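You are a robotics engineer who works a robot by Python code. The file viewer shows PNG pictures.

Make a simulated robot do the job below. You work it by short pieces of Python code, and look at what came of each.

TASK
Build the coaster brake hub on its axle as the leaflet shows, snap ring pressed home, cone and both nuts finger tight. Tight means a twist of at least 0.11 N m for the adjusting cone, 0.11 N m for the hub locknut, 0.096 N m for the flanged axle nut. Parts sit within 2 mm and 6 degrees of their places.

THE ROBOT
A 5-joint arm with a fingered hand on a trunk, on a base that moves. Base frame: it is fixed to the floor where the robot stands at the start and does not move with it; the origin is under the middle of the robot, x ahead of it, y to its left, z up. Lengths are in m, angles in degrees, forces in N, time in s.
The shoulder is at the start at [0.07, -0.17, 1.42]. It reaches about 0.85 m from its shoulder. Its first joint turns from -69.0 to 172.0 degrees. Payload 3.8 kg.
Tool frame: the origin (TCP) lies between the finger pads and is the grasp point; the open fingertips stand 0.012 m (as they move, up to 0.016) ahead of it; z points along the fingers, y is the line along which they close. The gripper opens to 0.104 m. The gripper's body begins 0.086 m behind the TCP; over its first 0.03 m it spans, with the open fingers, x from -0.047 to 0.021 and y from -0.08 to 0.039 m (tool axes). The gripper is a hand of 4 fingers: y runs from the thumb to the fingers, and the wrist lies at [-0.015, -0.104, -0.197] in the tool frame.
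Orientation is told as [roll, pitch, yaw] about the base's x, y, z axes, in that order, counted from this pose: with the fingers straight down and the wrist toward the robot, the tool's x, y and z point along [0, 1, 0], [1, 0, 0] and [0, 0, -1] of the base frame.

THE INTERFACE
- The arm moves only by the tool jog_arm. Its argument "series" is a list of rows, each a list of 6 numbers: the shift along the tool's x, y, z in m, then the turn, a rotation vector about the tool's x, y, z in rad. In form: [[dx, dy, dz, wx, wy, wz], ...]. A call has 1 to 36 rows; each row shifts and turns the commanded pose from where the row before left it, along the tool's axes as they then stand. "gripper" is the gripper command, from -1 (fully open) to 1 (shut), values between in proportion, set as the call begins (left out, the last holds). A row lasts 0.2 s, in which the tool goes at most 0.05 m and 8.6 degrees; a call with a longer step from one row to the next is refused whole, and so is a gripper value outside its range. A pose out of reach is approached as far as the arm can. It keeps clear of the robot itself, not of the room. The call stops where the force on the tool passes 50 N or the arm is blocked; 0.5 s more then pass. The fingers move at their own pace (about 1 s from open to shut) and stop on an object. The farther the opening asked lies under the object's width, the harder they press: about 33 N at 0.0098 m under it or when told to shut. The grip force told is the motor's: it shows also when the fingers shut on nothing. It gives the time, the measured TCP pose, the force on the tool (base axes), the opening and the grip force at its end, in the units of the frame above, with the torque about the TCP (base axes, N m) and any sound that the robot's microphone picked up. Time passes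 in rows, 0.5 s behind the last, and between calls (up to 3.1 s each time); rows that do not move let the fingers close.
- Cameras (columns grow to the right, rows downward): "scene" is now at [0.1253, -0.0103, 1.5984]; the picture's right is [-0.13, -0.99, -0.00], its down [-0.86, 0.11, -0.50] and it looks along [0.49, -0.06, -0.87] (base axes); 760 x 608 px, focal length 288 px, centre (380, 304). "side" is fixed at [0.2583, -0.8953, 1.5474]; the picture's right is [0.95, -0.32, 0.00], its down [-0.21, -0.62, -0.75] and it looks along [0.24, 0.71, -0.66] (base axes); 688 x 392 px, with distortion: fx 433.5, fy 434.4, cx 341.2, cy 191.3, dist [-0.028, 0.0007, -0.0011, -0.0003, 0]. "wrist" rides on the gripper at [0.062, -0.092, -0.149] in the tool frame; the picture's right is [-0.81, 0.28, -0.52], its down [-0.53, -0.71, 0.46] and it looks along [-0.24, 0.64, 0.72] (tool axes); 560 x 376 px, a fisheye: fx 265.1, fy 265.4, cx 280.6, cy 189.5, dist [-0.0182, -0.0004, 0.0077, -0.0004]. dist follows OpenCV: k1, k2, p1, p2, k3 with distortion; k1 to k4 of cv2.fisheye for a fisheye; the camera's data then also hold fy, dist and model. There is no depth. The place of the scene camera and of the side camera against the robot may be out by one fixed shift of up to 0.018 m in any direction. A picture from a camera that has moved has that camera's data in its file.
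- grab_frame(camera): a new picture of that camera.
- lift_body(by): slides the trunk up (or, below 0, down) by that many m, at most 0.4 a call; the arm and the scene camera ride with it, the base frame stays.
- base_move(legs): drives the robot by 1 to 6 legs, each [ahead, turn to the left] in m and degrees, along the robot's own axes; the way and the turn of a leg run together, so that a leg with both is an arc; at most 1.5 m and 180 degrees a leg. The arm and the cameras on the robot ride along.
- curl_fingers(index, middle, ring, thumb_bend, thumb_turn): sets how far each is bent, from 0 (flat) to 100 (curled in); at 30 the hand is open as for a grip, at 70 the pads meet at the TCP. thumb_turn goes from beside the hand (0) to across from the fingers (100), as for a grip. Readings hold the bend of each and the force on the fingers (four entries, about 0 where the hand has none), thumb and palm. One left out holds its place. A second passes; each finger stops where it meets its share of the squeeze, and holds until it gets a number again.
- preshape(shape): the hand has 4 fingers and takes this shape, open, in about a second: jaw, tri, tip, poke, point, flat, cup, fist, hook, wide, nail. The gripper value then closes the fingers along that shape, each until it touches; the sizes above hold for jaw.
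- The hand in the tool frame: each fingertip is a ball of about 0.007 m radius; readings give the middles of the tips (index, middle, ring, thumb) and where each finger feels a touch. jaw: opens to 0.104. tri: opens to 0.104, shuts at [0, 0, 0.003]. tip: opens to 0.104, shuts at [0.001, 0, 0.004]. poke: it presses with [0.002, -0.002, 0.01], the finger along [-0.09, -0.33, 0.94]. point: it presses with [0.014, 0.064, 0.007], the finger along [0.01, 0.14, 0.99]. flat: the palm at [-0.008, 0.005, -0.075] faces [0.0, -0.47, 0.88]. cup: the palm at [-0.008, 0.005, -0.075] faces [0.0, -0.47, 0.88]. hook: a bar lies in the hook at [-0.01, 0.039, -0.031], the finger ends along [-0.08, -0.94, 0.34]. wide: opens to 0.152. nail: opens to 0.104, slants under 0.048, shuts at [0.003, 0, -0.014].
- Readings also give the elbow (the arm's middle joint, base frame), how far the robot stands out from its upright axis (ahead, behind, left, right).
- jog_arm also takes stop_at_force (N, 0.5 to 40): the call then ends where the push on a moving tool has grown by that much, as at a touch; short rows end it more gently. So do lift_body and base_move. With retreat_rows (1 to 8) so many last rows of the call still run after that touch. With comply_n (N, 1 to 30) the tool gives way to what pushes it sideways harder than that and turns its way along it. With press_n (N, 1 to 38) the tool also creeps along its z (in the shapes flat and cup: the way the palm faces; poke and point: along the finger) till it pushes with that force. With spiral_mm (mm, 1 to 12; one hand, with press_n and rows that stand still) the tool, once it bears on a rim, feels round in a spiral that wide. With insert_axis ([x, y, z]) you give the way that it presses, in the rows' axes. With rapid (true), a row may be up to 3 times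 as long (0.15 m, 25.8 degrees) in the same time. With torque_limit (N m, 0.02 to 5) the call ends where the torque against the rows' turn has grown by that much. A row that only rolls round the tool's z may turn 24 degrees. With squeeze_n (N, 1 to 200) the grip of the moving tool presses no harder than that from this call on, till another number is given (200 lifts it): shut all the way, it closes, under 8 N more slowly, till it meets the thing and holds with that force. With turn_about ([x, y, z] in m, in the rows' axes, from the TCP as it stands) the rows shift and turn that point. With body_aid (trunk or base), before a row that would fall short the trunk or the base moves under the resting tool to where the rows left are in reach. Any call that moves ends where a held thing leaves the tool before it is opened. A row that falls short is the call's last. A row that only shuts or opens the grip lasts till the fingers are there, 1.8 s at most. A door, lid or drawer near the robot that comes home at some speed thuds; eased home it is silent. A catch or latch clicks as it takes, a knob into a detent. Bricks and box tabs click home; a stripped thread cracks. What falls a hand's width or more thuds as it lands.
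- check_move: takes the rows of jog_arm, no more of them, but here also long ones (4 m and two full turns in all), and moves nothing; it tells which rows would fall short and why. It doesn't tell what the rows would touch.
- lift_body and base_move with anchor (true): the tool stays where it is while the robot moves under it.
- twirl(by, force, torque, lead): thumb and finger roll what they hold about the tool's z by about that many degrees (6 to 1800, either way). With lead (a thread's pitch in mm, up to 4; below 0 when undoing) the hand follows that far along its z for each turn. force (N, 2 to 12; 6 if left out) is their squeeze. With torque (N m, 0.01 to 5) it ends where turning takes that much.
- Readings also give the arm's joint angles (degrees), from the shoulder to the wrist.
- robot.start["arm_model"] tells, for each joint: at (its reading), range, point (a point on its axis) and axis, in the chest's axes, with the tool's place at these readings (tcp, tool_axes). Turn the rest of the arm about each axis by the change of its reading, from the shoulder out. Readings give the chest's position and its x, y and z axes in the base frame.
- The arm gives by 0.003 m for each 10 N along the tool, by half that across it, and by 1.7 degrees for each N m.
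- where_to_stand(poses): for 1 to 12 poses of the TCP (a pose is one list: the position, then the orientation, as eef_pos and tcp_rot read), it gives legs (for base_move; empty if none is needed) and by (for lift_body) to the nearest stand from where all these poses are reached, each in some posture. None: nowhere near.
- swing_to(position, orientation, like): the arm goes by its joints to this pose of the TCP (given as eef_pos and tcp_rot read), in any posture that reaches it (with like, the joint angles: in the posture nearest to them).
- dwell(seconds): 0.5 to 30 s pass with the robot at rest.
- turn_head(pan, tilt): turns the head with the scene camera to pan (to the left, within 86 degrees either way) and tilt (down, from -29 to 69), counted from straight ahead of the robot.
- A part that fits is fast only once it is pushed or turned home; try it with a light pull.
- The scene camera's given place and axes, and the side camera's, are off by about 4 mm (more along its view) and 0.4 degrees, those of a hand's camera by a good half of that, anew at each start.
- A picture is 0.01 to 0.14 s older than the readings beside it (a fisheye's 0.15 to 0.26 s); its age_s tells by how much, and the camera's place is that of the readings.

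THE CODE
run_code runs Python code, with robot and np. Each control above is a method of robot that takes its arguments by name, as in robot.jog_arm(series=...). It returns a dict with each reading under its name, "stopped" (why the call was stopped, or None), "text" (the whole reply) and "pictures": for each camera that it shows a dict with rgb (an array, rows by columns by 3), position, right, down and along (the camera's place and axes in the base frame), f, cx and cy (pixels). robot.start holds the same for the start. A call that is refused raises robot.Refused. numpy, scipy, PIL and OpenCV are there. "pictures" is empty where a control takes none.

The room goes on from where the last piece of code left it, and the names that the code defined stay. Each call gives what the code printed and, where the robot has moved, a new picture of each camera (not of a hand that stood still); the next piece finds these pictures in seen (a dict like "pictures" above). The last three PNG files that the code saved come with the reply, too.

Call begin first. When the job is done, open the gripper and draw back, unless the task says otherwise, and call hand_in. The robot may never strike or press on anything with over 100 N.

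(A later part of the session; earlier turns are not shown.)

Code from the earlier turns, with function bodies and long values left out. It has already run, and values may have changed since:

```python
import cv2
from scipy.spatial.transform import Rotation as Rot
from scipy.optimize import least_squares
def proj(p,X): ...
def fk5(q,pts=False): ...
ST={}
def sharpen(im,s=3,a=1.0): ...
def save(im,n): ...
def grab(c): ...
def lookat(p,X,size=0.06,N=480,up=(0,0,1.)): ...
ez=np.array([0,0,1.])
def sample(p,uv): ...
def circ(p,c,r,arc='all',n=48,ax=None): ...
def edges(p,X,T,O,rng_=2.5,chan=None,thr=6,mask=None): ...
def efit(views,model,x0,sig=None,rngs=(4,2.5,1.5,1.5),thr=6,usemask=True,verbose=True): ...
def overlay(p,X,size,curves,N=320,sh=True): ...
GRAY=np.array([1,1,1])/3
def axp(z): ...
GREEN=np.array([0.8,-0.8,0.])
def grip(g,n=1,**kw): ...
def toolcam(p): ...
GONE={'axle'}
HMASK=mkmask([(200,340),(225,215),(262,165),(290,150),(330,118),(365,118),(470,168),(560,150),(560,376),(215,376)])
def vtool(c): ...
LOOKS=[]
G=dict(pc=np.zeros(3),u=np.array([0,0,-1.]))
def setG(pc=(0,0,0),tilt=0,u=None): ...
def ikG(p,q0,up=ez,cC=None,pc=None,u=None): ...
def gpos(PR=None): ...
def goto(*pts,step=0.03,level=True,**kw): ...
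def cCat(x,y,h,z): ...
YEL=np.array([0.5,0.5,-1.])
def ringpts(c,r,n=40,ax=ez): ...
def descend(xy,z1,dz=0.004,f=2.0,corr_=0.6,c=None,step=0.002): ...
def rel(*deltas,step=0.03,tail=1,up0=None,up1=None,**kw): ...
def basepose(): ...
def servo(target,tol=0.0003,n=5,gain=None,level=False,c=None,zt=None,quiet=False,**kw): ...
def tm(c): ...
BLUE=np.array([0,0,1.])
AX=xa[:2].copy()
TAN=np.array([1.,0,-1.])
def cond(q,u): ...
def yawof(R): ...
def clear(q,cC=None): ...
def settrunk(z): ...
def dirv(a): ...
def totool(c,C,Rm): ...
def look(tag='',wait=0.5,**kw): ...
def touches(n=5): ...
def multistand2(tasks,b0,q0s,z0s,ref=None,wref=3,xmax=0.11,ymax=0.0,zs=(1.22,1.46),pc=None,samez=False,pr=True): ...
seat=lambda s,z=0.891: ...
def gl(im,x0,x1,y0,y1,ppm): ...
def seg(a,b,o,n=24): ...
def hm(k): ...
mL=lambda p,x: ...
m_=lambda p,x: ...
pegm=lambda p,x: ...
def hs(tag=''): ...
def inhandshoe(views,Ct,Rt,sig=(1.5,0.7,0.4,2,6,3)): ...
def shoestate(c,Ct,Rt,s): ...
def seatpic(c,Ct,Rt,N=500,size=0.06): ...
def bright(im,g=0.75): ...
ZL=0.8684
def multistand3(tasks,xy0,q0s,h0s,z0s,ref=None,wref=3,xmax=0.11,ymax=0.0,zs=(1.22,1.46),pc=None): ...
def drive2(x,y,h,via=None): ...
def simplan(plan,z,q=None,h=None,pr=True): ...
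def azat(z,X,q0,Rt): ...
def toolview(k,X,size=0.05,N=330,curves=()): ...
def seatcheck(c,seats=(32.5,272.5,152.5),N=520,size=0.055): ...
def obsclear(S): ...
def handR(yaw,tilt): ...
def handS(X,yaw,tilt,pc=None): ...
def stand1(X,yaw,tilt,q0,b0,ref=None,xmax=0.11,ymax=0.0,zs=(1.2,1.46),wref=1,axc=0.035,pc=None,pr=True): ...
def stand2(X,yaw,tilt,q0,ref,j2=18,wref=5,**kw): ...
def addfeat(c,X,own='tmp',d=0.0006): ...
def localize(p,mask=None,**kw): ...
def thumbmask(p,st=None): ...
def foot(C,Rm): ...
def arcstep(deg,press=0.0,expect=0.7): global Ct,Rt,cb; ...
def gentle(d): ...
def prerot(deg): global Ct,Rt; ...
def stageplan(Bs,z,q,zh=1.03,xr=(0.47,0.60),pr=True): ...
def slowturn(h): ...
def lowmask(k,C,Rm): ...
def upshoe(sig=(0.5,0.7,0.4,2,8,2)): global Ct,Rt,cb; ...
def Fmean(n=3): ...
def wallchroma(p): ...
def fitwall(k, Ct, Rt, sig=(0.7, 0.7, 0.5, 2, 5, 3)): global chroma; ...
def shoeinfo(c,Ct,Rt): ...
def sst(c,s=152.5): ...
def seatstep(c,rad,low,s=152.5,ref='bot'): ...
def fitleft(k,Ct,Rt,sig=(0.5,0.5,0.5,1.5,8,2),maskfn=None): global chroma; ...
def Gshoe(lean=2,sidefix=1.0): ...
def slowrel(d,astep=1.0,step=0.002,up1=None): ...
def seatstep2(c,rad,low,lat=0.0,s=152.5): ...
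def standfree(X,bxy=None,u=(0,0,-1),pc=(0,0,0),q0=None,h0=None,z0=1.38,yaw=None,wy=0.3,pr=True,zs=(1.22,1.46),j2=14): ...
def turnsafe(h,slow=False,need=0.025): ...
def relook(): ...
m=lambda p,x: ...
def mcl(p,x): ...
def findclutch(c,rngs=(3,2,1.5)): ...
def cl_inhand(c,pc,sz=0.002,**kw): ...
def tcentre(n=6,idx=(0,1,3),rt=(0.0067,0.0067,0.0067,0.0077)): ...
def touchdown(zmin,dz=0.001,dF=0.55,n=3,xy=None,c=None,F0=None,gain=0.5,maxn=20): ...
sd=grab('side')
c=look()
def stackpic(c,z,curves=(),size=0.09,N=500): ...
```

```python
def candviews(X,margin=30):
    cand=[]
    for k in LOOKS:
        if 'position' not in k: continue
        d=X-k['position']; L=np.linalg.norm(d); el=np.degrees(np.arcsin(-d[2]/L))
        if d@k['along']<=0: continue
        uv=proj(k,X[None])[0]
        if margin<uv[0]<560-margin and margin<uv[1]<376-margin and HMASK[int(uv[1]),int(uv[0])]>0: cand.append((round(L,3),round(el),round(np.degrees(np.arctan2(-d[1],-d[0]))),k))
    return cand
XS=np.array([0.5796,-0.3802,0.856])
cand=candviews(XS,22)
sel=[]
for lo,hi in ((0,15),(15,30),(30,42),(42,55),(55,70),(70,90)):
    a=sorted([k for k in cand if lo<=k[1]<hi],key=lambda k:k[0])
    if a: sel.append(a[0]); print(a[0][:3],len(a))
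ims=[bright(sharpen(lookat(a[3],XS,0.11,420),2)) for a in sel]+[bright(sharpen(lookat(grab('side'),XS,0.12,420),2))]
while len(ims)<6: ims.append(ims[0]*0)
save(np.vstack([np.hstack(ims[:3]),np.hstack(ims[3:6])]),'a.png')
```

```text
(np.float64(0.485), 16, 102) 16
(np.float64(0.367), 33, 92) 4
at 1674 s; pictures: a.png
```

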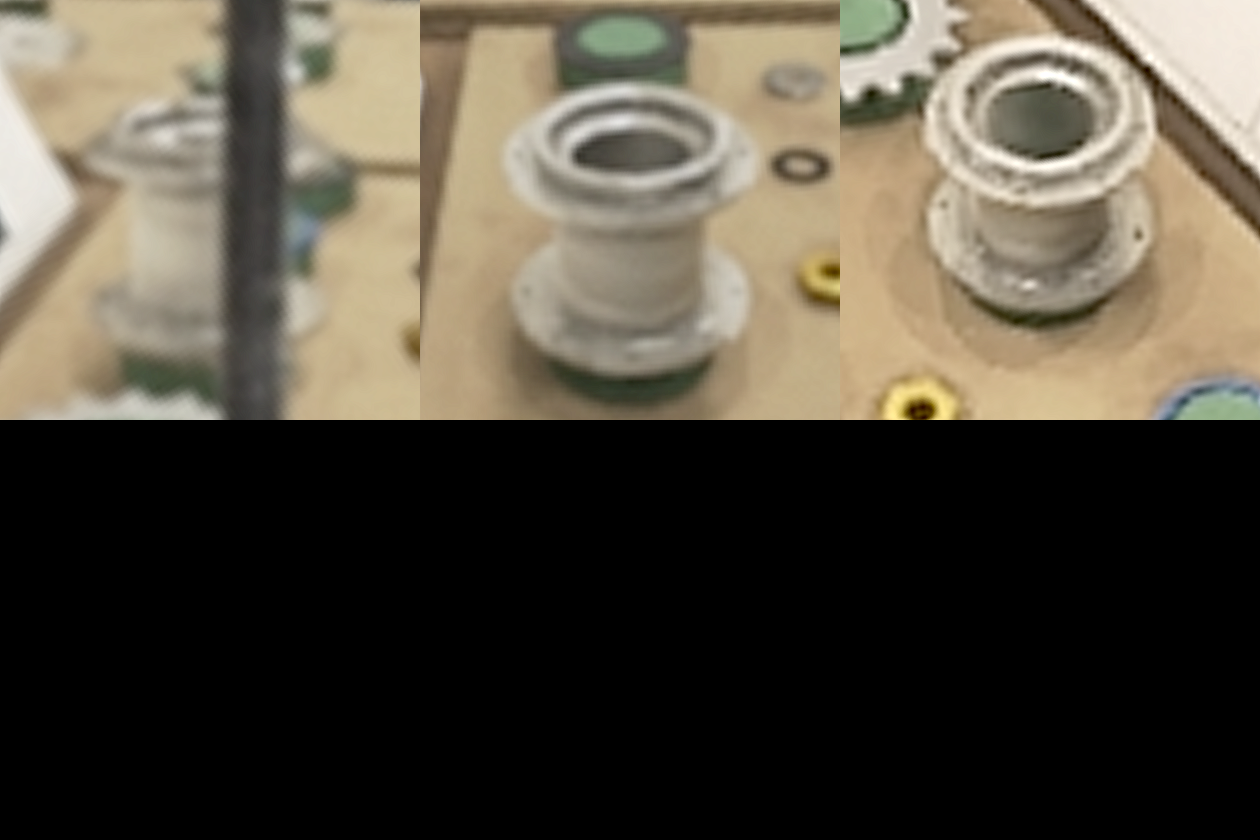

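```python
setG((-0.0016,0.0006,0.004),0)
settrunk(1.45); goto((0.52,-0.16,1.03))
bx,by,bh=basepose()
for X in [(0.53,-0.47,0.95),(0.50,-0.43,0.93),(0.56,-0.44,0.96),(0.5796,-0.3802,0.95),(0.5796,-0.3802,0.885)]:
    cC=cCat(bx,by,-2,1.36); q,e=ikG(np.array(X),np.array([14,22,84,-69,38.]),cC=cC); print(X,np.round(q),round(e,4),round(yawof(cC[1]@fk5(q)[1])),round(cond(q,G['u']),1),{k:round(float(x),3) for k,x in clear(q,cC).items() if x<0.06})
```

```text
(0.53, -0.47, 0.95) [ 17.  27.  93. -84.  46.] 0.0 -50 3.8 {}
(0.5, -0.43, 0.93) [  9.  25. 102. -83.  43.] 0.0 -43 3.7 {}
(0.56, -0.44, 0.96) [ 21.  23.  91. -83.  37.] 0.0 -42 3.8 {}
(0.5796, -0.3802, 0.95) [ 22.  16.  91. -79.  26.] 0.0 -29 3.7 {}
(0.5796, -0.3802, 0.885) [ 19.  15.  82. -67.  24.] 0.0 -27 4.1 {'table': 0.058, 'shell': 0.005}
at 1676 s; pictures: scene, wrist, side
```

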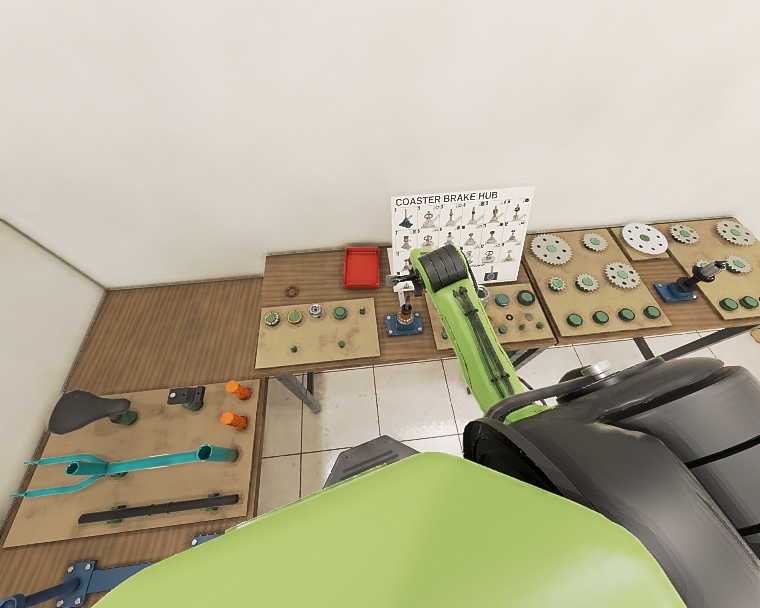

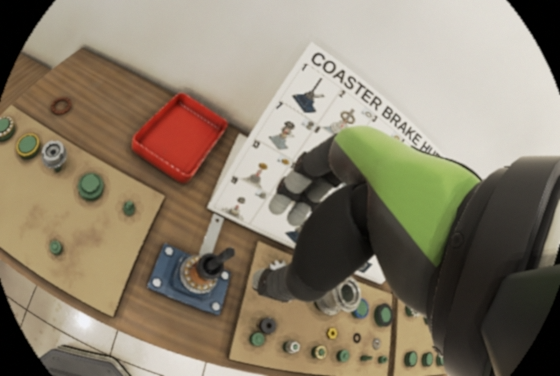

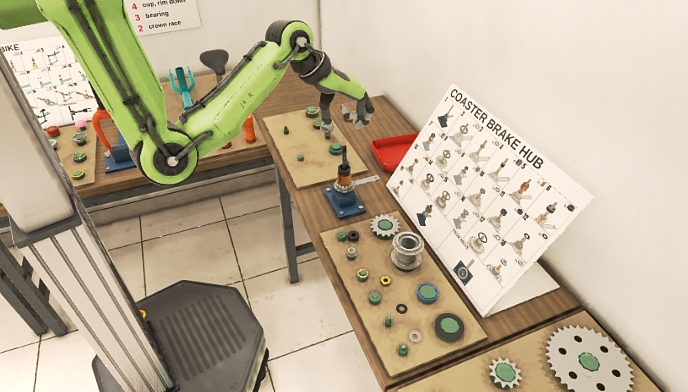

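```python
turnsafe(-2); goto((0.52,-0.42,1.03)); settrunk(1.37)
VS=[]
goto((0.49,-0.41,0.89)); VS.append(relook())
goto((0.53,-0.47,0.90)); VS.append(look())
goto((0.53,-0.47,0.95),(0.585,-0.43,0.95)); VS.append(look())
save(np.hstack([bright(sharpen(lookat(k,XS,0.10,460),2)) for k in VS]),'a.png')
```

```text
turn clear 0.073
 loc n=81+0 med=0.20 w=[ 0.1  0.   0.1 -0.6 -0.6  0.1] sdTCP=[0.09 0.13 0.26]
 loc n=57+0 med=0.19 w=[ 1.6  0.3  0.6  1.  -0.9  1.1] sdTCP=[0.11 0.13 0.22]
 loc n=118+0 med=0.23 w=[ 1.6 -0.2  0.4 -0.  -1.3  2.7] sdTCP=[0.1  0.1  0.12]
at 1687 s; pictures: scene, wrist, side, a.png
```

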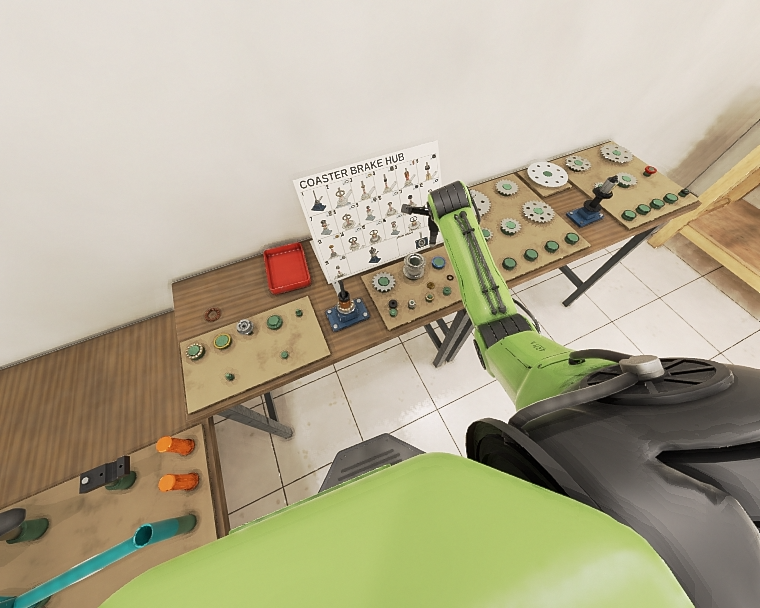

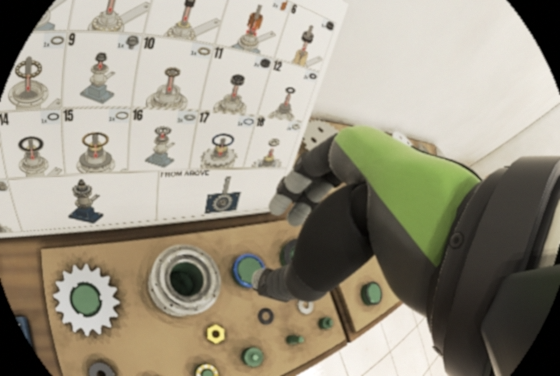

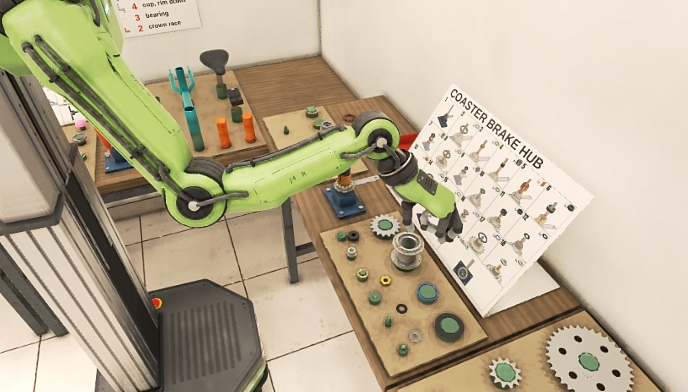

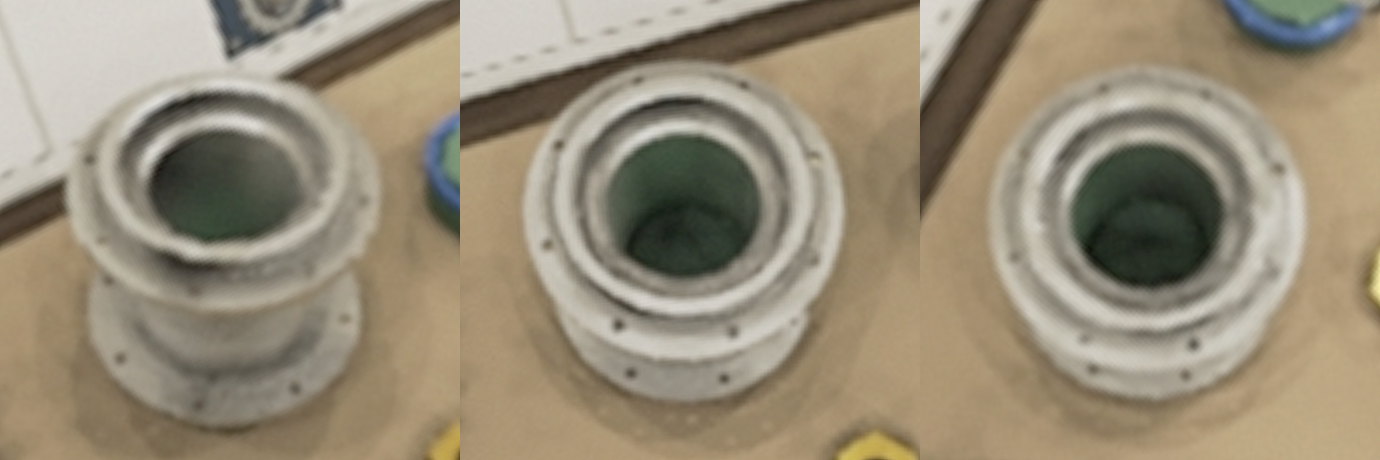

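```python
print(GRAY,TAN,GREEN,YEL,BLUE)
def msh(p,x):
    c0=x[:2]
    return [(circ(p,np.r_[c0,x[2]],x[3],(100,260)),TAN),(circ(p,np.r_[c0,x[4]],x[3],(-50,50)),TAN),(circ(p,np.r_[c0,x[5]],x[6],'far'),GRAY)]
x=efit([tm(k) for k in VS[1:]]+[tm(VS[0])],msh,[0.5796,-0.3802,0.884,0.032,0.832,0.881,0.0165],sig=[.003,.003,.005,.002,.005,.005,.001],rngs=(5,3,2,1.5))
xs=x.copy()
save(np.hstack([bright(overlay(k,XS,0.10,[a[0][0] for a in msh(k,x)],460)) for k in VS]),'a.png')
```

```text
[0.3333 0.3333 0.3333] [ 1.  0. -1.] [ 0.8 -0.8  0. ] [ 0.5  0.5 -1. ] [0. 0. 1.]
  fit [ 579.42 -378.77  872.94   32.22  823.72  878.09   21.34] sd [0.08 0.07 0.43 0.14 0.69 0.19 0.09] n 111/168 med 0.09px
at 1687 s; pictures: a.png
```

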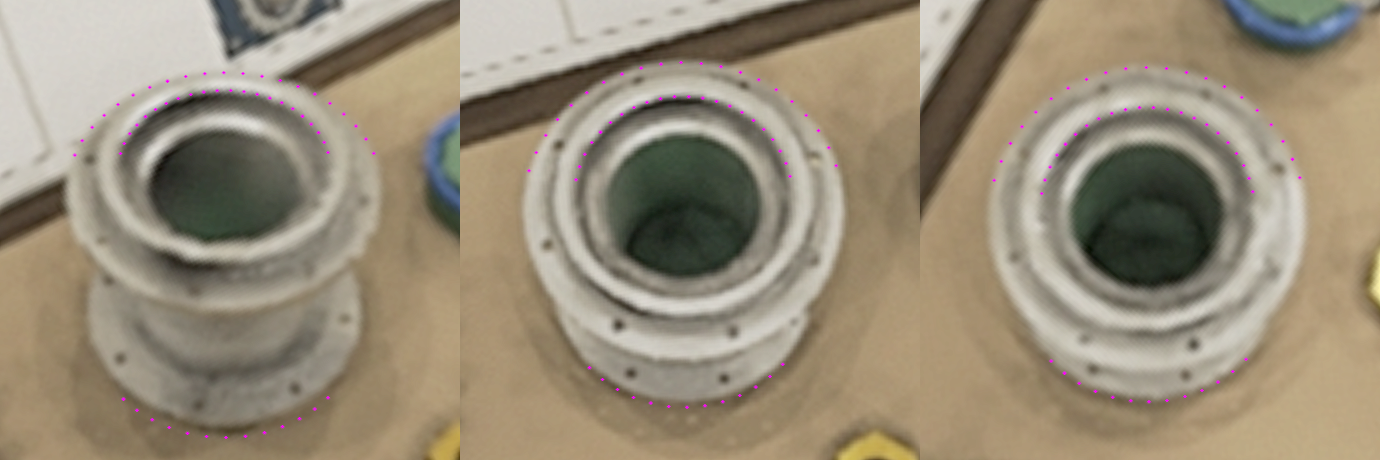

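```python
H={0:([(90,160),(103,240),(194,291),(310,270),(365,201)],[(121,358),(200,405),(296,388),(345,319)]),
1:([(558,146),(547,244),(619,325),(734,331),(815,258),(815,156),(745,86),(639,79)],[(631,373),(725,378)]),
2:([(1104,90),(1206,92),(1277,169),(1272,270),(1194,344),(1085,339),(1015,257)],[(1093,369),(1186,375)])}
def lray(p,X,size,N,u,v):
    d=X-p['position']; L=np.linalg.norm(d); d=d/L; rr=np.cross(d,ez); rr/=np.linalg.norm(rr); dn=np.cross(d,rr)
    w=d*L+rr*(u-(N-1)/2)/N*size+dn*(v-(N-1)/2)/N*size; return w/np.linalg.norm(w)
def fres(x):
    o=[]
    for i,(T_,B_) in H.items():
        for pts,z in ((T_,x[4]),(B_,x[5])):
            for u,v in pts:
                w=lray(VS[i],XS,0.10,460,u-460*i,v); P=VS[i]['position']+w*(z-VS[i]['position'][2])/w[2]; d=P[:2]-x[:2]
                a=np.arctan2(d[1],d[0]); a=x[3]+np.round((a-x[3])/(np.pi/4))*np.pi/4; o+=list((d-x[2]*np.array([np.cos(a),np.sin(a)]))*1000)
    return np.array(o)
rs=min((least_squares(fres,[0.5794,-0.3788,0.029,a0,0.873,0.83],x_scale=[1e-3,1e-3,1e-3,0.03,1e-3,1e-3],loss='soft_l1',f_scale=0.3) for a0 in (0,0.2,0.4,0.6)),key=lambda r:r.cost)
print(np.round(rs.x,4),np.abs(rs.fun).mean()); xh=rs.x
def ringprof(p,c0,z,r0=0.012,r1=0.036,az=None,chan=GRAY):
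    rs_=np.arange(r0,r1,0.00025); return rs_,np.array([np.mean(sample(p,proj(p,np.r_[c0,z]+r*np.array([dirv(a) for a in az])))@chan) for r in rs_])
cur=lambda k:[ringpts(np.r_[xh[:2],xh[4]],0.032),ringpts(np.r_[xh[:2],xh[5]],0.032),ringpts(np.r_[xh[:2],0.880],0.025),ringpts(np.r_[xh[:2],0.880],0.0212),ringpts(np.r_[xh[:2],0.873],0.0162)]
save(np.hstack([bright(overlay(k,XS,0.10,cur(k),600)) for k in VS[:2]]),'a.png')
```

```text
[ 0.5797 -0.379   0.0285  0.0541  0.8734  0.8298] 0.18398351744497624
at 1687 s; pictures: a.png
```

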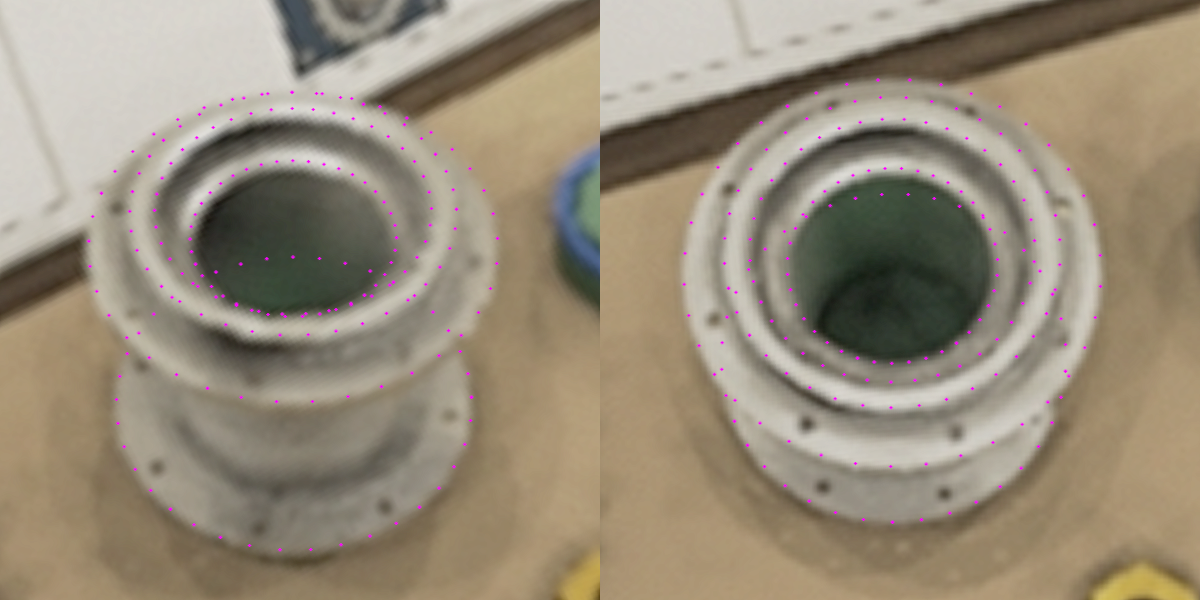

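```python
mb=lambda p,x:[(circ(p,np.r_[x[:2],x[2]],x[3],(-180,180) if p is not VS0 else (70,290)),GRAY)]
VS0=tm(VS[0]); x=efit([VS0,tm(VS[1]),tm(VS[2])],mb,[0.5797,-0.379,0.871,0.016],sig=[.001,.001,.003,.001],rngs=(2,1.5,1.2))
XSH=np.array([0.5797,-0.3790,0.8712])
setG((-0.0025,-0.0020,0.0048),0)
grip(-0.55,1,squeeze_n=24); hs(); print(ST['fingertips'])
c=servo(XSH+[0,0,0.03],tol=0.0006,n=3,level=True)
c=servo(XSH,tol=0.0004,n=4,level=True,stop_at_force=3)
print(ST['fingertips'])
save(bright(overlay(c,XSH,0.12,[ringpts(np.r_[XSH[:2],0.8734],0.0322)],600)),'a.png')
```

```text
fit [ 579.54 -378.88  872.25   15.68] sd [0.07 0.05 0.17 0.03] n 123/125 med 0.12px
 open 0.0789 ff 0.0 0.0 touch [None, None] q [ 24.  21.  84. -77.  33.]
[[0.0087, 0.0474, 0.0035], [-0.0088, 0.0476, 0.0043], [-0.0244, -0.0071, -0.0554], [-0.0003, -0.0476, 0.0025]]
  servo 0: err mm [ -3.37  48.39 -50.56] tilt deg [-0.35 -0.19] n 120 F [-0.6, 0.0, -0.4] 
  servo 1: err mm [0.46 0.68 1.12] tilt deg [-0.11 -0.09] n 124 F [-0.4, -0.5, 0.9] 
  servo 2: err mm [0.36 1.08 0.01] tilt deg [-0.1  -0.04] n 124 F [0.2, -0.6, -0.8] 
  servo 3: err mm [-0.17  0.38  0.25] tilt deg [-0.13 -0.14] n 124 F [-0.1, -0.1, 0.6] 
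  servo 0: err mm [ -0.18   0.33 -29.74] tilt deg [-0.13 -0.14] n 124 F [-0.2, 0.2, 0.1] 
  servo 1: err mm [ 0.97 -0.26 -1.38] tilt deg [-0.02  0.01] n 104 F [0.0, 0.5, 0.4] 
  servo 2: err mm [ 0.97 -0.25 -0.42] tilt deg [-0.02 -0.  ] n 104 F [0.7, -0.6, 0.5] 
  servo 3: err mm [-0.04  0.17  0.63] tilt deg [ 0.01 -0.  ] n 104 F [0.1, 0.9, -0.1] 
[[0.0087, 0.0474, 0.0035], [-0.0088, 0.0476, 0.0043], [-0.0244, -0.0071, -0.0554], [-0.0003, -0.0476, 0.0025]]
at 1697 s; pictures: scene, wrist, side, a.png
```

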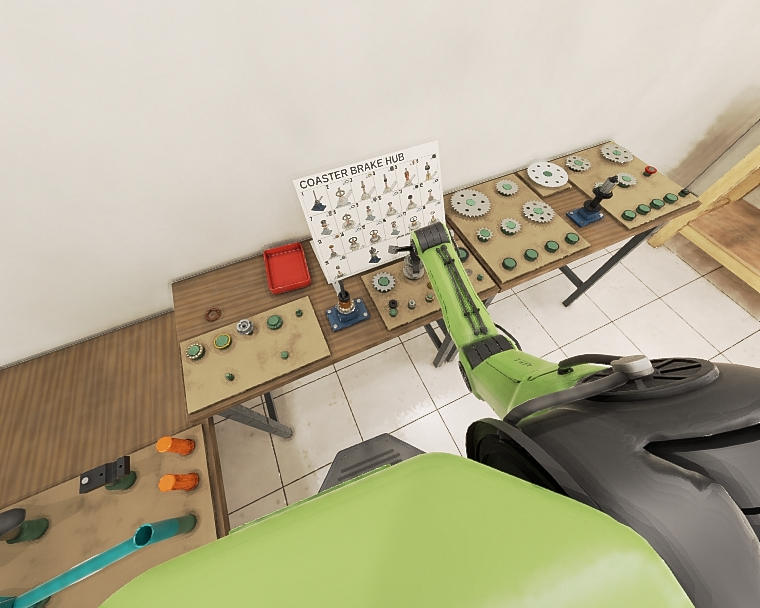

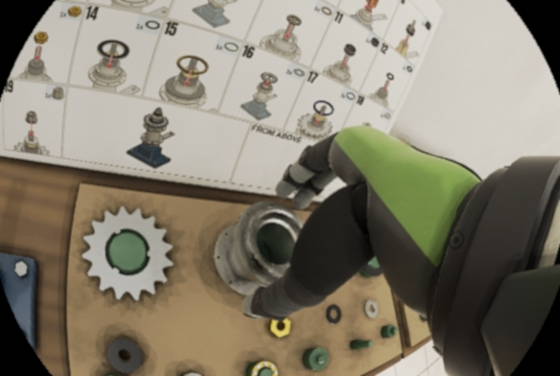

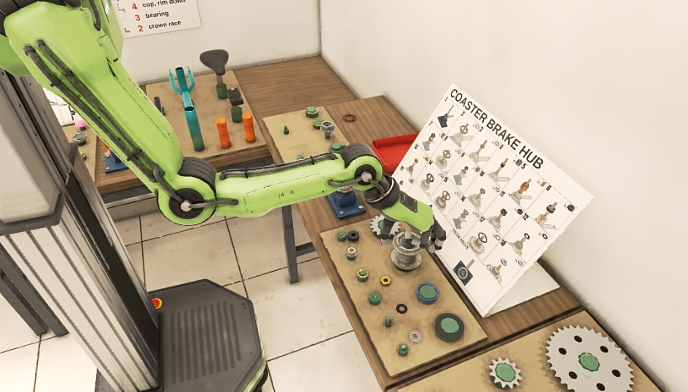

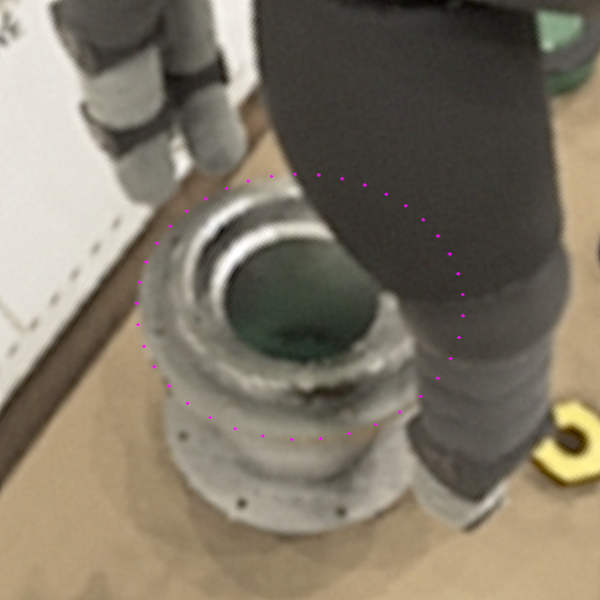

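```python
c0=c
grip(-0.33,1); hs()
grip(-0.05,3,squeeze_n=22); hs(); tcentre(3); print(ST['touch'],Fmean(2))
ca=look(verbose=False); print(gpos(vtool(ca)))
rel([0,0,0.003],step=0.001); tcentre(3); print(ST['touch'],Fmean(3))
cb=look(verbose=False); print(gpos(vtool(cb)))
def toolholes(c,Ct,Rt,N=600,size=0.10):
    Pv,Rv=vtool(c); cur=[]
    for z,r in ((0,0.0322),(-0.0436,0.0322),(0.0053,0.025),(-0.0012,0.0157)): cur.append(Pv+(Ct+ringpts(np.array([0,0,z]),r)@Rt.T)@Rv.T)
    for z in (0,-0.0436): cur.append(Pv+(Ct+np.array([[0.0285*np.cos(a),0.0285*np.sin(a),z] for a in xh[3]+np.arange(8)*np.pi/4])@Rt.T)@Rv.T)
    return bright(overlay(c,Pv+Rv@(Ct-Rt[:,2]*0.02),size,cur,N))
Csh,Rsh=totool(ca,np.r_[XSH[:2],0.8734],np.eye(3))
save(np.hstack([toolholes(k,Csh,Rsh) for k in (ca,cb)]),'a.png')
```

```text
open 0.0678 ff 0.1 0.1 touch [None, None] q [ 19.  15.  77. -62.  24.]
 open 0.0569 ff 3.9 6.8 touch [[7.5, 30.2, 2.4], [-0.9, -32.3, 2.9]] q [ 19.  15.  77. -62.  24.]
  touch centre (visual frame), r [-4.63 -2.21  4.34 31.61] tips [-2.98 -2.08  4.96 36.75] ff [3.7, 3.3, 0.0, 0.1, 6.5, 0.1]
[[0.0078, 0.0294, 0.0031], [-0.0082, 0.0302, 0.0041], None, [-0.0005, -0.0317, 0.0032]] [0.22  0.52  0.015]
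(array([ 0.58  , -0.3794,  0.8706]), array([0.001 , 0.0001, 0.9999]))
  touch centre (visual frame), r [-3.43 -2.49  4.99 31.51] tips [-3.18 -1.96  4.9  36.69] ff [3.7, 2.8, 0.0, 0.0, 6.6, 0.0]
[[0.0074, 0.0299, 0.0044], [-0.0084, 0.0294, 0.0042], None, [-0.0006, -0.0321, 0.003]] [ 0.05   -0.0167 -2.8967]
(array([ 0.5803, -0.3798,  0.8729]), array([0.0007, 0.0007, 1.    ]))
at 1707 s; pictures: scene, wrist, side, a.png
```

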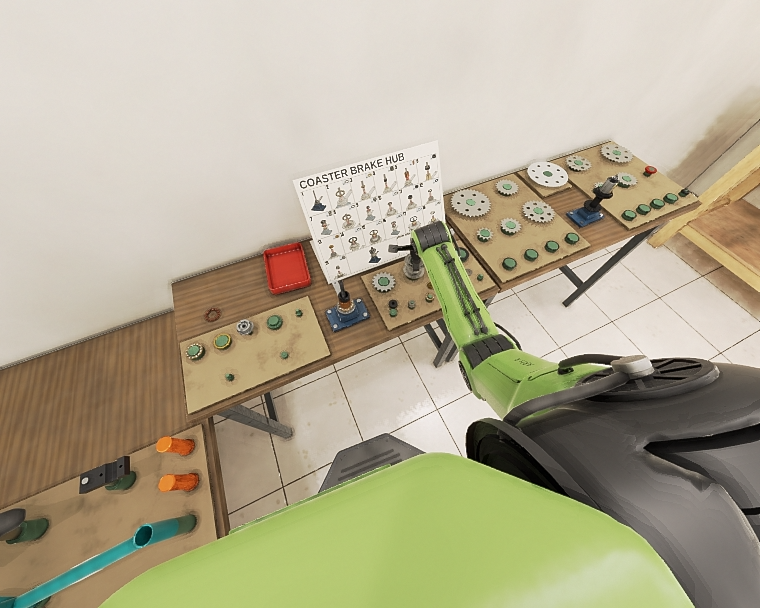

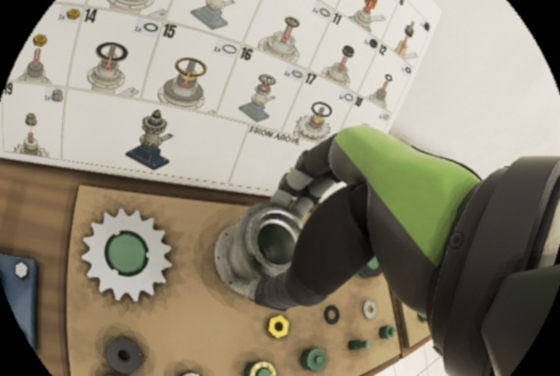

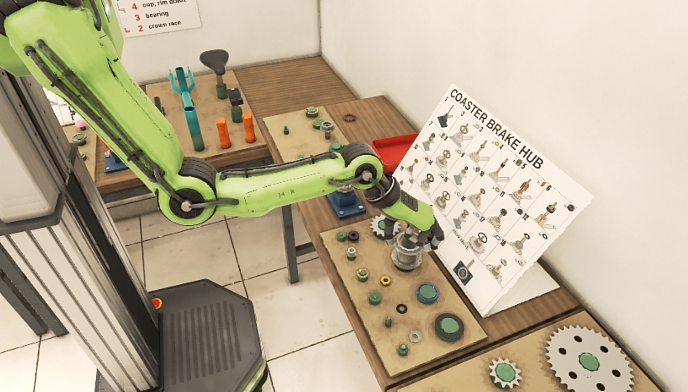

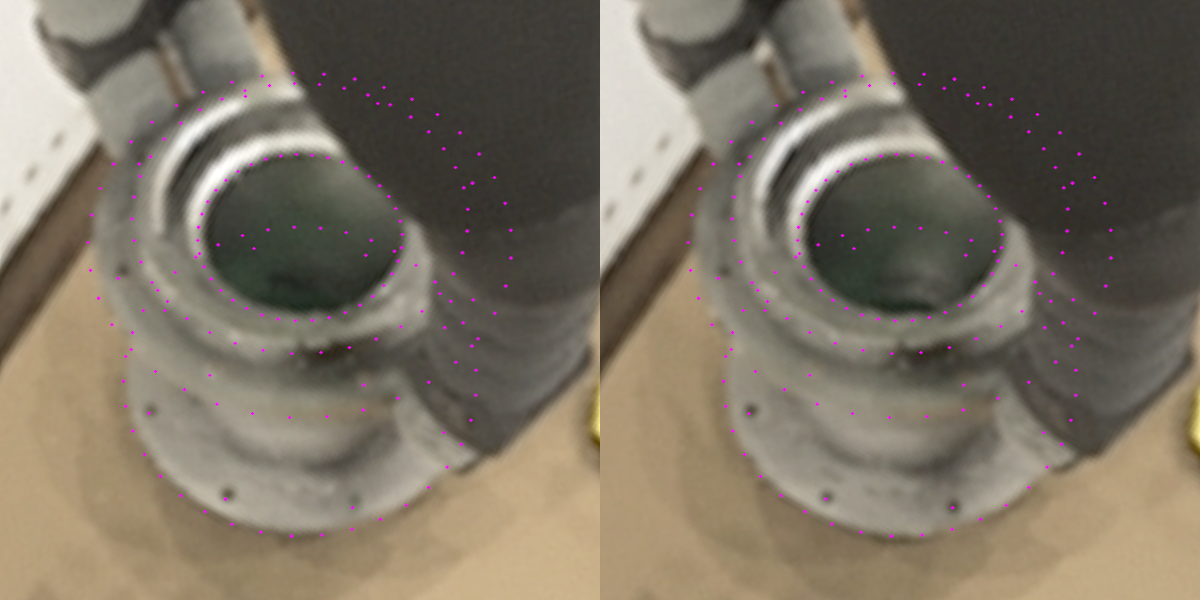

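```python
grip(0.3,4,squeeze_n=30); hs(); print(ST['grip'] if 'grip' in ST else [ (k,ST[k]) for k in ST if 'grip' in k]); tcentre(3); print(ST['touch'],Fmean(3))
cb=look(verbose=False); print(gpos(vtool(cb)))
save(np.hstack([toolholes(k,Csh,Rsh) for k in (ca,cb)]),'a.png')
```

```text
open 0.0478 ff 15.6 29.8 touch [[8.7, 29.5, 4.5], [-0.4, -31.4, 3.5]] q [ 19.  15.  77. -62.  24.]
[('grip_force', 29.9)]
  touch centre (visual frame), r [-4.39 -1.3   4.77 31.21] tips [-4.43 -2.    4.83 35.76] ff [15.7, 13.8, 0.0, 0.1, 29.5, 0.0]
[[0.0079, 0.0306, 0.0037], [-0.0096, 0.031, 0.0048], None, [-0.0007, -0.0308, 0.0027]] [-0.43    0.4133 -2.9867]
(array([ 0.5802, -0.3796,  0.873 ]), array([0.0017, 0.0007, 0.9999]))
at 1712 s; pictures: scene, wrist, side, a.png
```

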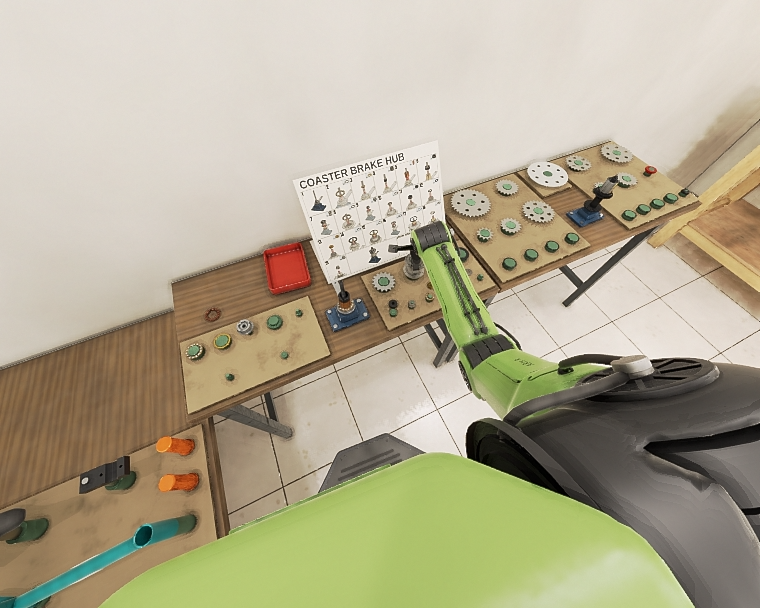

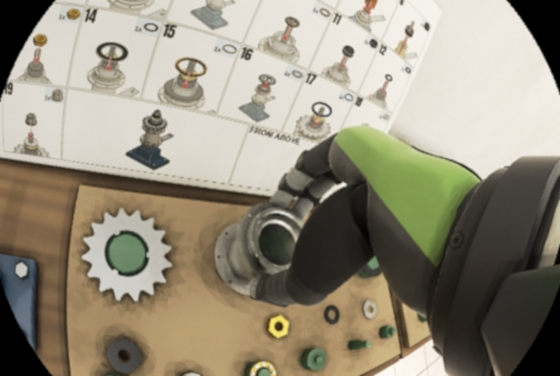

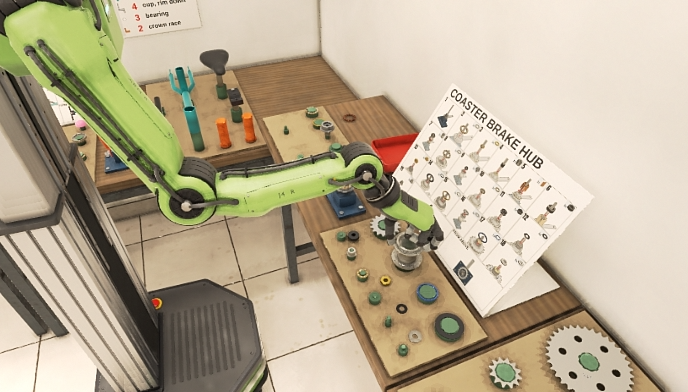

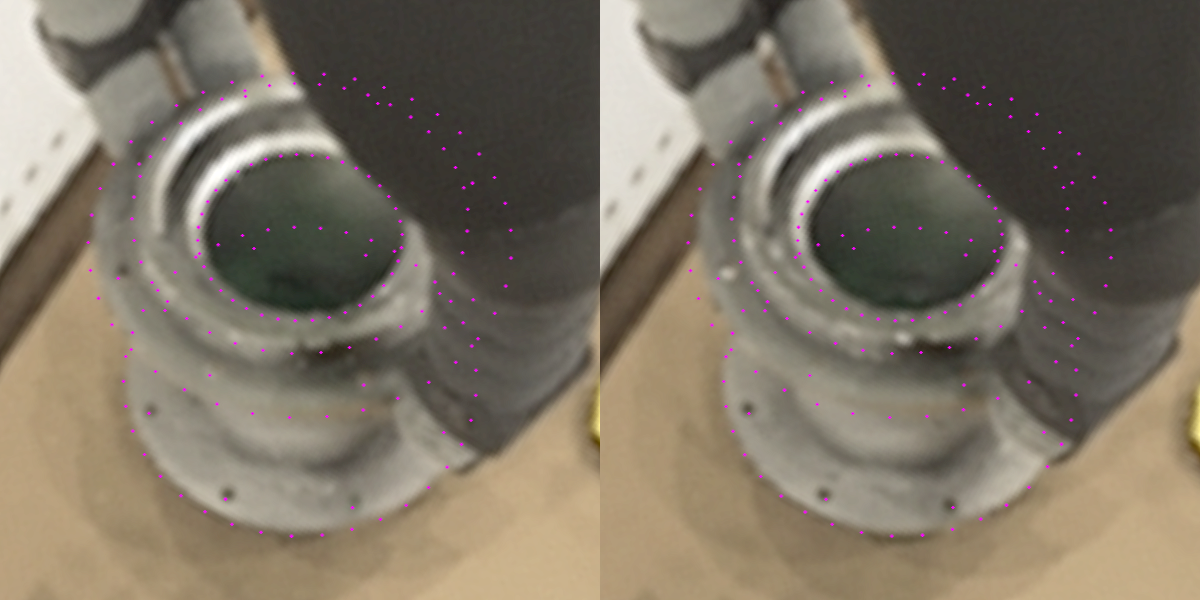

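```python
rel([0,0,0.012],step=0.002,stop_at_force=6); print(ST['ft_force'])
rel([0,0,0.03],step=0.004,stop_at_force=6); print(ST['ft_force']); hs()
GONE.add('shell')
rel([-0.03,0,0.03]); 
c1=look(); 
def toolzoom(c,Xt,size,N=600,curves=()):
    Pv,Rv=vtool(c); return bright(overlay(c,Pv+Rv@np.array(Xt),size,[Pv+np.atleast_2d(k)@Rv.T for k in curves],N))
save(np.hstack([toolzoom(c1,Csh-Rsh[:,2]*0.02,0.10,700),toolholes(c1,Csh,Rsh,700)]),'a.png')
```

```text
[0.2, 0.5, -2.7]
[-0.5, -0.4, -3.7]
 open 0.0473 ff 15.5 30.1 touch [[8.4, 30.1, 4.7], [-1.1, -31.0, 2.4]] q [ 20.  16.  84. -71.  25.]
 loc n=164+0 med=0.21 w=[-0.1 -0.5  0.8 -0.2  0.5  1.6] sdTCP=[0.08 0.09 0.13]
at 1717 s; pictures: scene, wrist, side, a.png
```

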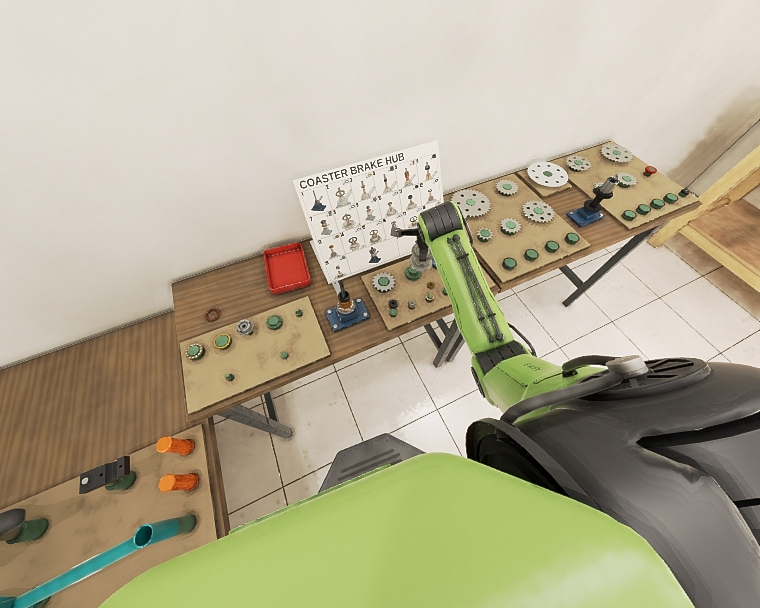

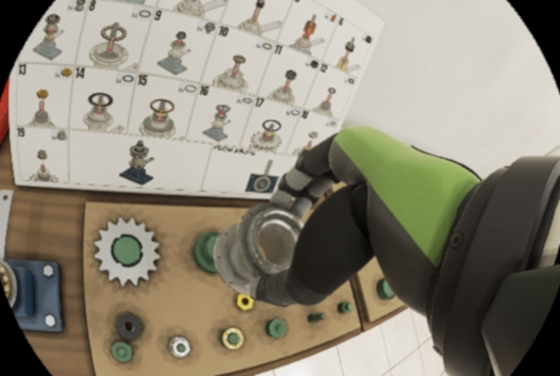

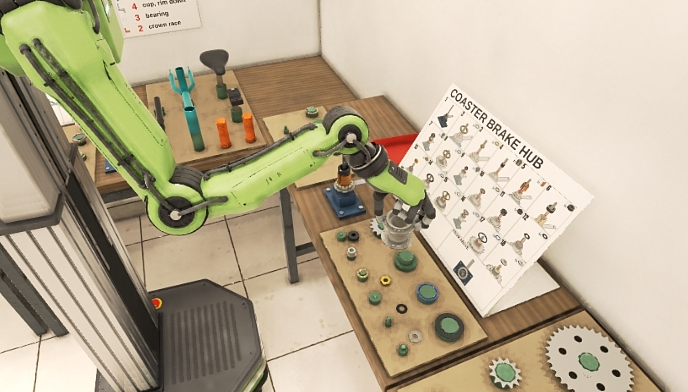

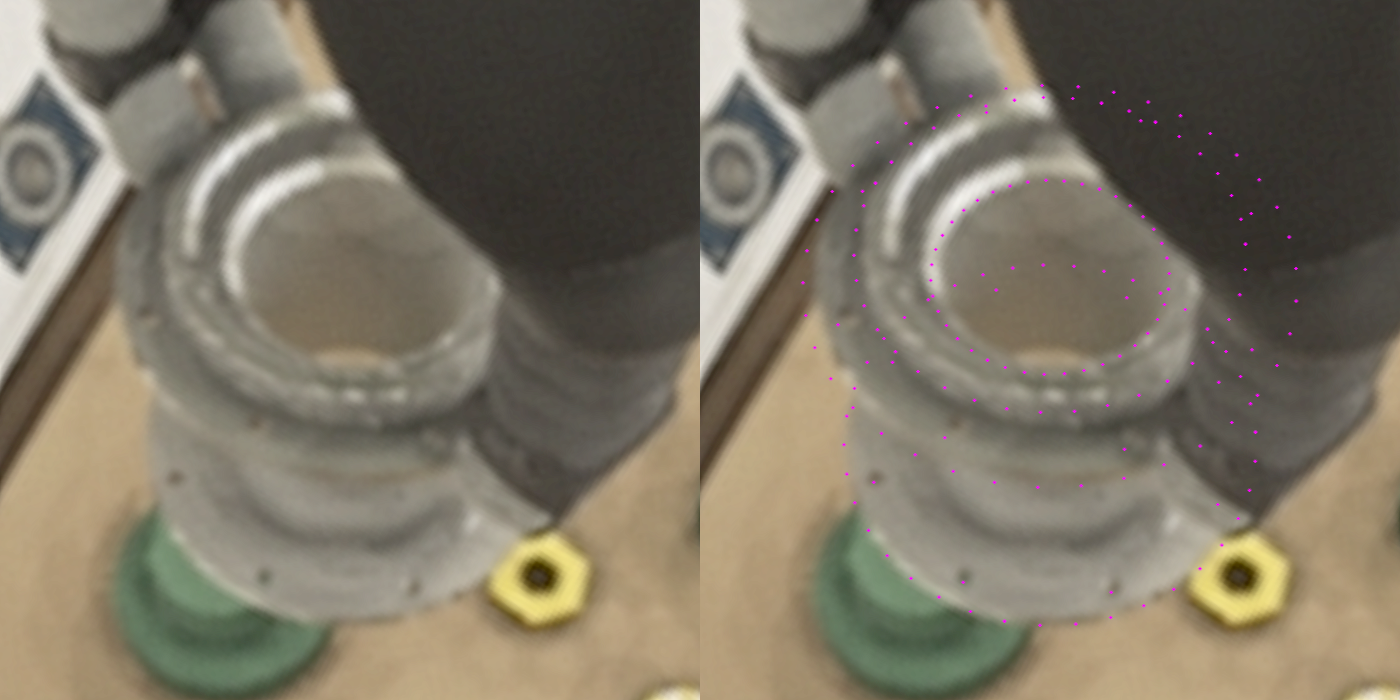

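```python
def darkspot(p,uv,r=2.5):
    g=cv2.GaussianBlur(np.asarray(p['rgb'],np.float32)[...,2],(0,0),0.6); bg=cv2.GaussianBlur(g,(0,0),2.0); D=bg-g
    s=np.arange(-r,r+.01,0.125); U,V=np.meshgrid(uv[0]+s,uv[1]+s); A=cv2.remap(D,U.astype(np.float32),V.astype(np.float32),cv2.INTER_CUBIC)
    i=np.unravel_index(A.argmax(),A.shape); w=np.maximum(A-0.6*A[i],0)*(np.hypot(U-U[i],V-V[i])<1.5)
    return np.array([(w*U).sum(),(w*V).sum()])/max(w.sum(),1e-9),A[i]
def fitshell(views,Ct,Rt,sig=(1.5,1.5,1.0,2,2,3),verbose=True,tc=None):
    tcs=[dict(toolcam(k),mask=thumbmask(k)) for k in views]; sig=np.array(sig,float)
    def pose_(x): return Ct+x[:3]*1e-3,Rot.from_rotvec(x[3:],degrees=True).as_matrix()@Rt
    hol=np.array([[0.0285*np.cos(a),0.0285*np.sin(a),z] for z in (0,-0.0436) for a in xh[3]+np.arange(8)*np.pi/4])
    def curves(p,C,R): return [(circ(p,C-0.0012*R[:,2],0.0157,(60,300),48,R[:,2]),GRAY),(circ(p,C-0.0455*R[:,2],RFL,(-85,60),72,R[:,2]),None)]
    x=np.zeros(6)
    for rg in (3,2,1.5):
        C,R=pose_(x); obs=[]; E=[]
        for p in tcs:
            Hh=C+hol@R.T; uv=proj(p,Hh); d=p['position']-C; d-=R[:,2]*(d@R[:,2]); d/=np.linalg.norm(d); o=[]
            for i in range(16):
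                ca_=(Hh[i]-C)@d/0.0285
                if p['mask'][int(uv[i,1]),int(uv[i,0])]==0 or ca_<(0.3 if i>=8 else -0.3): continue
                m,a=darkspot(p,uv[i],rg)
                if a>5: o.append((i,m))
            obs.append(o); E.append([edges(p,*cv,rg,ch,4,p['mask']) for cv,ch in curves(p,C,R)])
        def f(y):
            C,R=pose_(y); out=[]
            for p,o,e in zip(tcs,obs,E):
                uv=proj(p,C+hol@R.T); out+=[(uv[i]-m)/0.15 for i,m in o]
                out+=[np.sum((proj(p,cv[0])-e_)*n_,1)*ok/0.6 for (cv,ch),(e_,n_,ok) in zip(curves(p,C,R),e)]
            out=np.concatenate(out); out=np.sign(out)*np.sqrt(np.log1p(out**2))
            return np.r_[out,y/sig,[] if tc is None else (C[:2]-tc[:2])*1000/0.4]
        r=least_squares(f,x,max_nfev=20); x=r.x
    C,R=pose_(x); J=r.jac; S=np.linalg.inv(J.T@J)
    if verbose: print('  shell fit',np.round(x,2),'sd',np.round(np.sqrt(np.diag(S)),2),'holes',[len(o) for o in obs],'cost',round(r.cost,1),'| top',np.round(C*1000,2),'bottom',np.round((C-0.0519*R[:,2])*1000,2),'u',np.round(R[:,2],4))
    return C,R
RFL=0.0319
C00,R00=totool(c0,np.r_[XSH[:2],0.8734],np.eye(3)); print('true',np.round(C00*1000,2),np.round((C00-0.0519*R00[:,2])*1000,2))
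a=fitshell([c0],C00,R00)
a=fitshell([ca],Csh,Rsh); a=fitshell([cb],Csh,Rsh)
Cs1,Rs1=fitshell([c1],Csh,Rsh)
save(np.hstack([toolholes(c0,C00,R00,700),toolholes(c1,Cs1,Rs1,700)]),'a.png')
```

```text
true [-2.36 -2.11  1.97] [-2.37 -2.09 53.86]
  shell fit [-0.44  0.28  0.47 -0.33  0.05 -0.76] sd [0.16 0.27 0.41 0.21 0.21 0.25] holes [6] cost 12.8 | top [-2.8  -1.83  2.44] bottom [-2.76 -1.51 54.33] u [-0.0008 -0.006  -0.9999]
  shell fit [-1.7   1.63  1.25  0.62  0.76 -0.45] sd [0.15 0.24 0.37 0.2  0.26 0.3 ] holes [6] cost 14.0 | top [-3.95 -0.84  3.29] bottom [-3.25 -1.36 55.18] u [-0.0136  0.0101 -0.9998]
  shell fit [-2.22  1.02  1.14 -0.11  2.12  0.18] sd [0.17 0.26 0.42 0.28 0.2  0.32] holes [6] cost 20.7 | top [-4.47 -1.45  3.18] bottom [-2.53 -1.3  55.04] u [-0.0374 -0.0028 -0.9992]
  shell fit [-1.83  0.69  0.07  1.26  2.55 -0.22] sd [0.14 0.28 0.45 0.19 0.19 0.31] holes [6] cost 20.0 | top [-4.08 -1.77  2.11] bottom [-1.75 -2.87 53.94] u [-0.0448  0.0212 -0.9987]
at 1717 s; pictures: a.png
```

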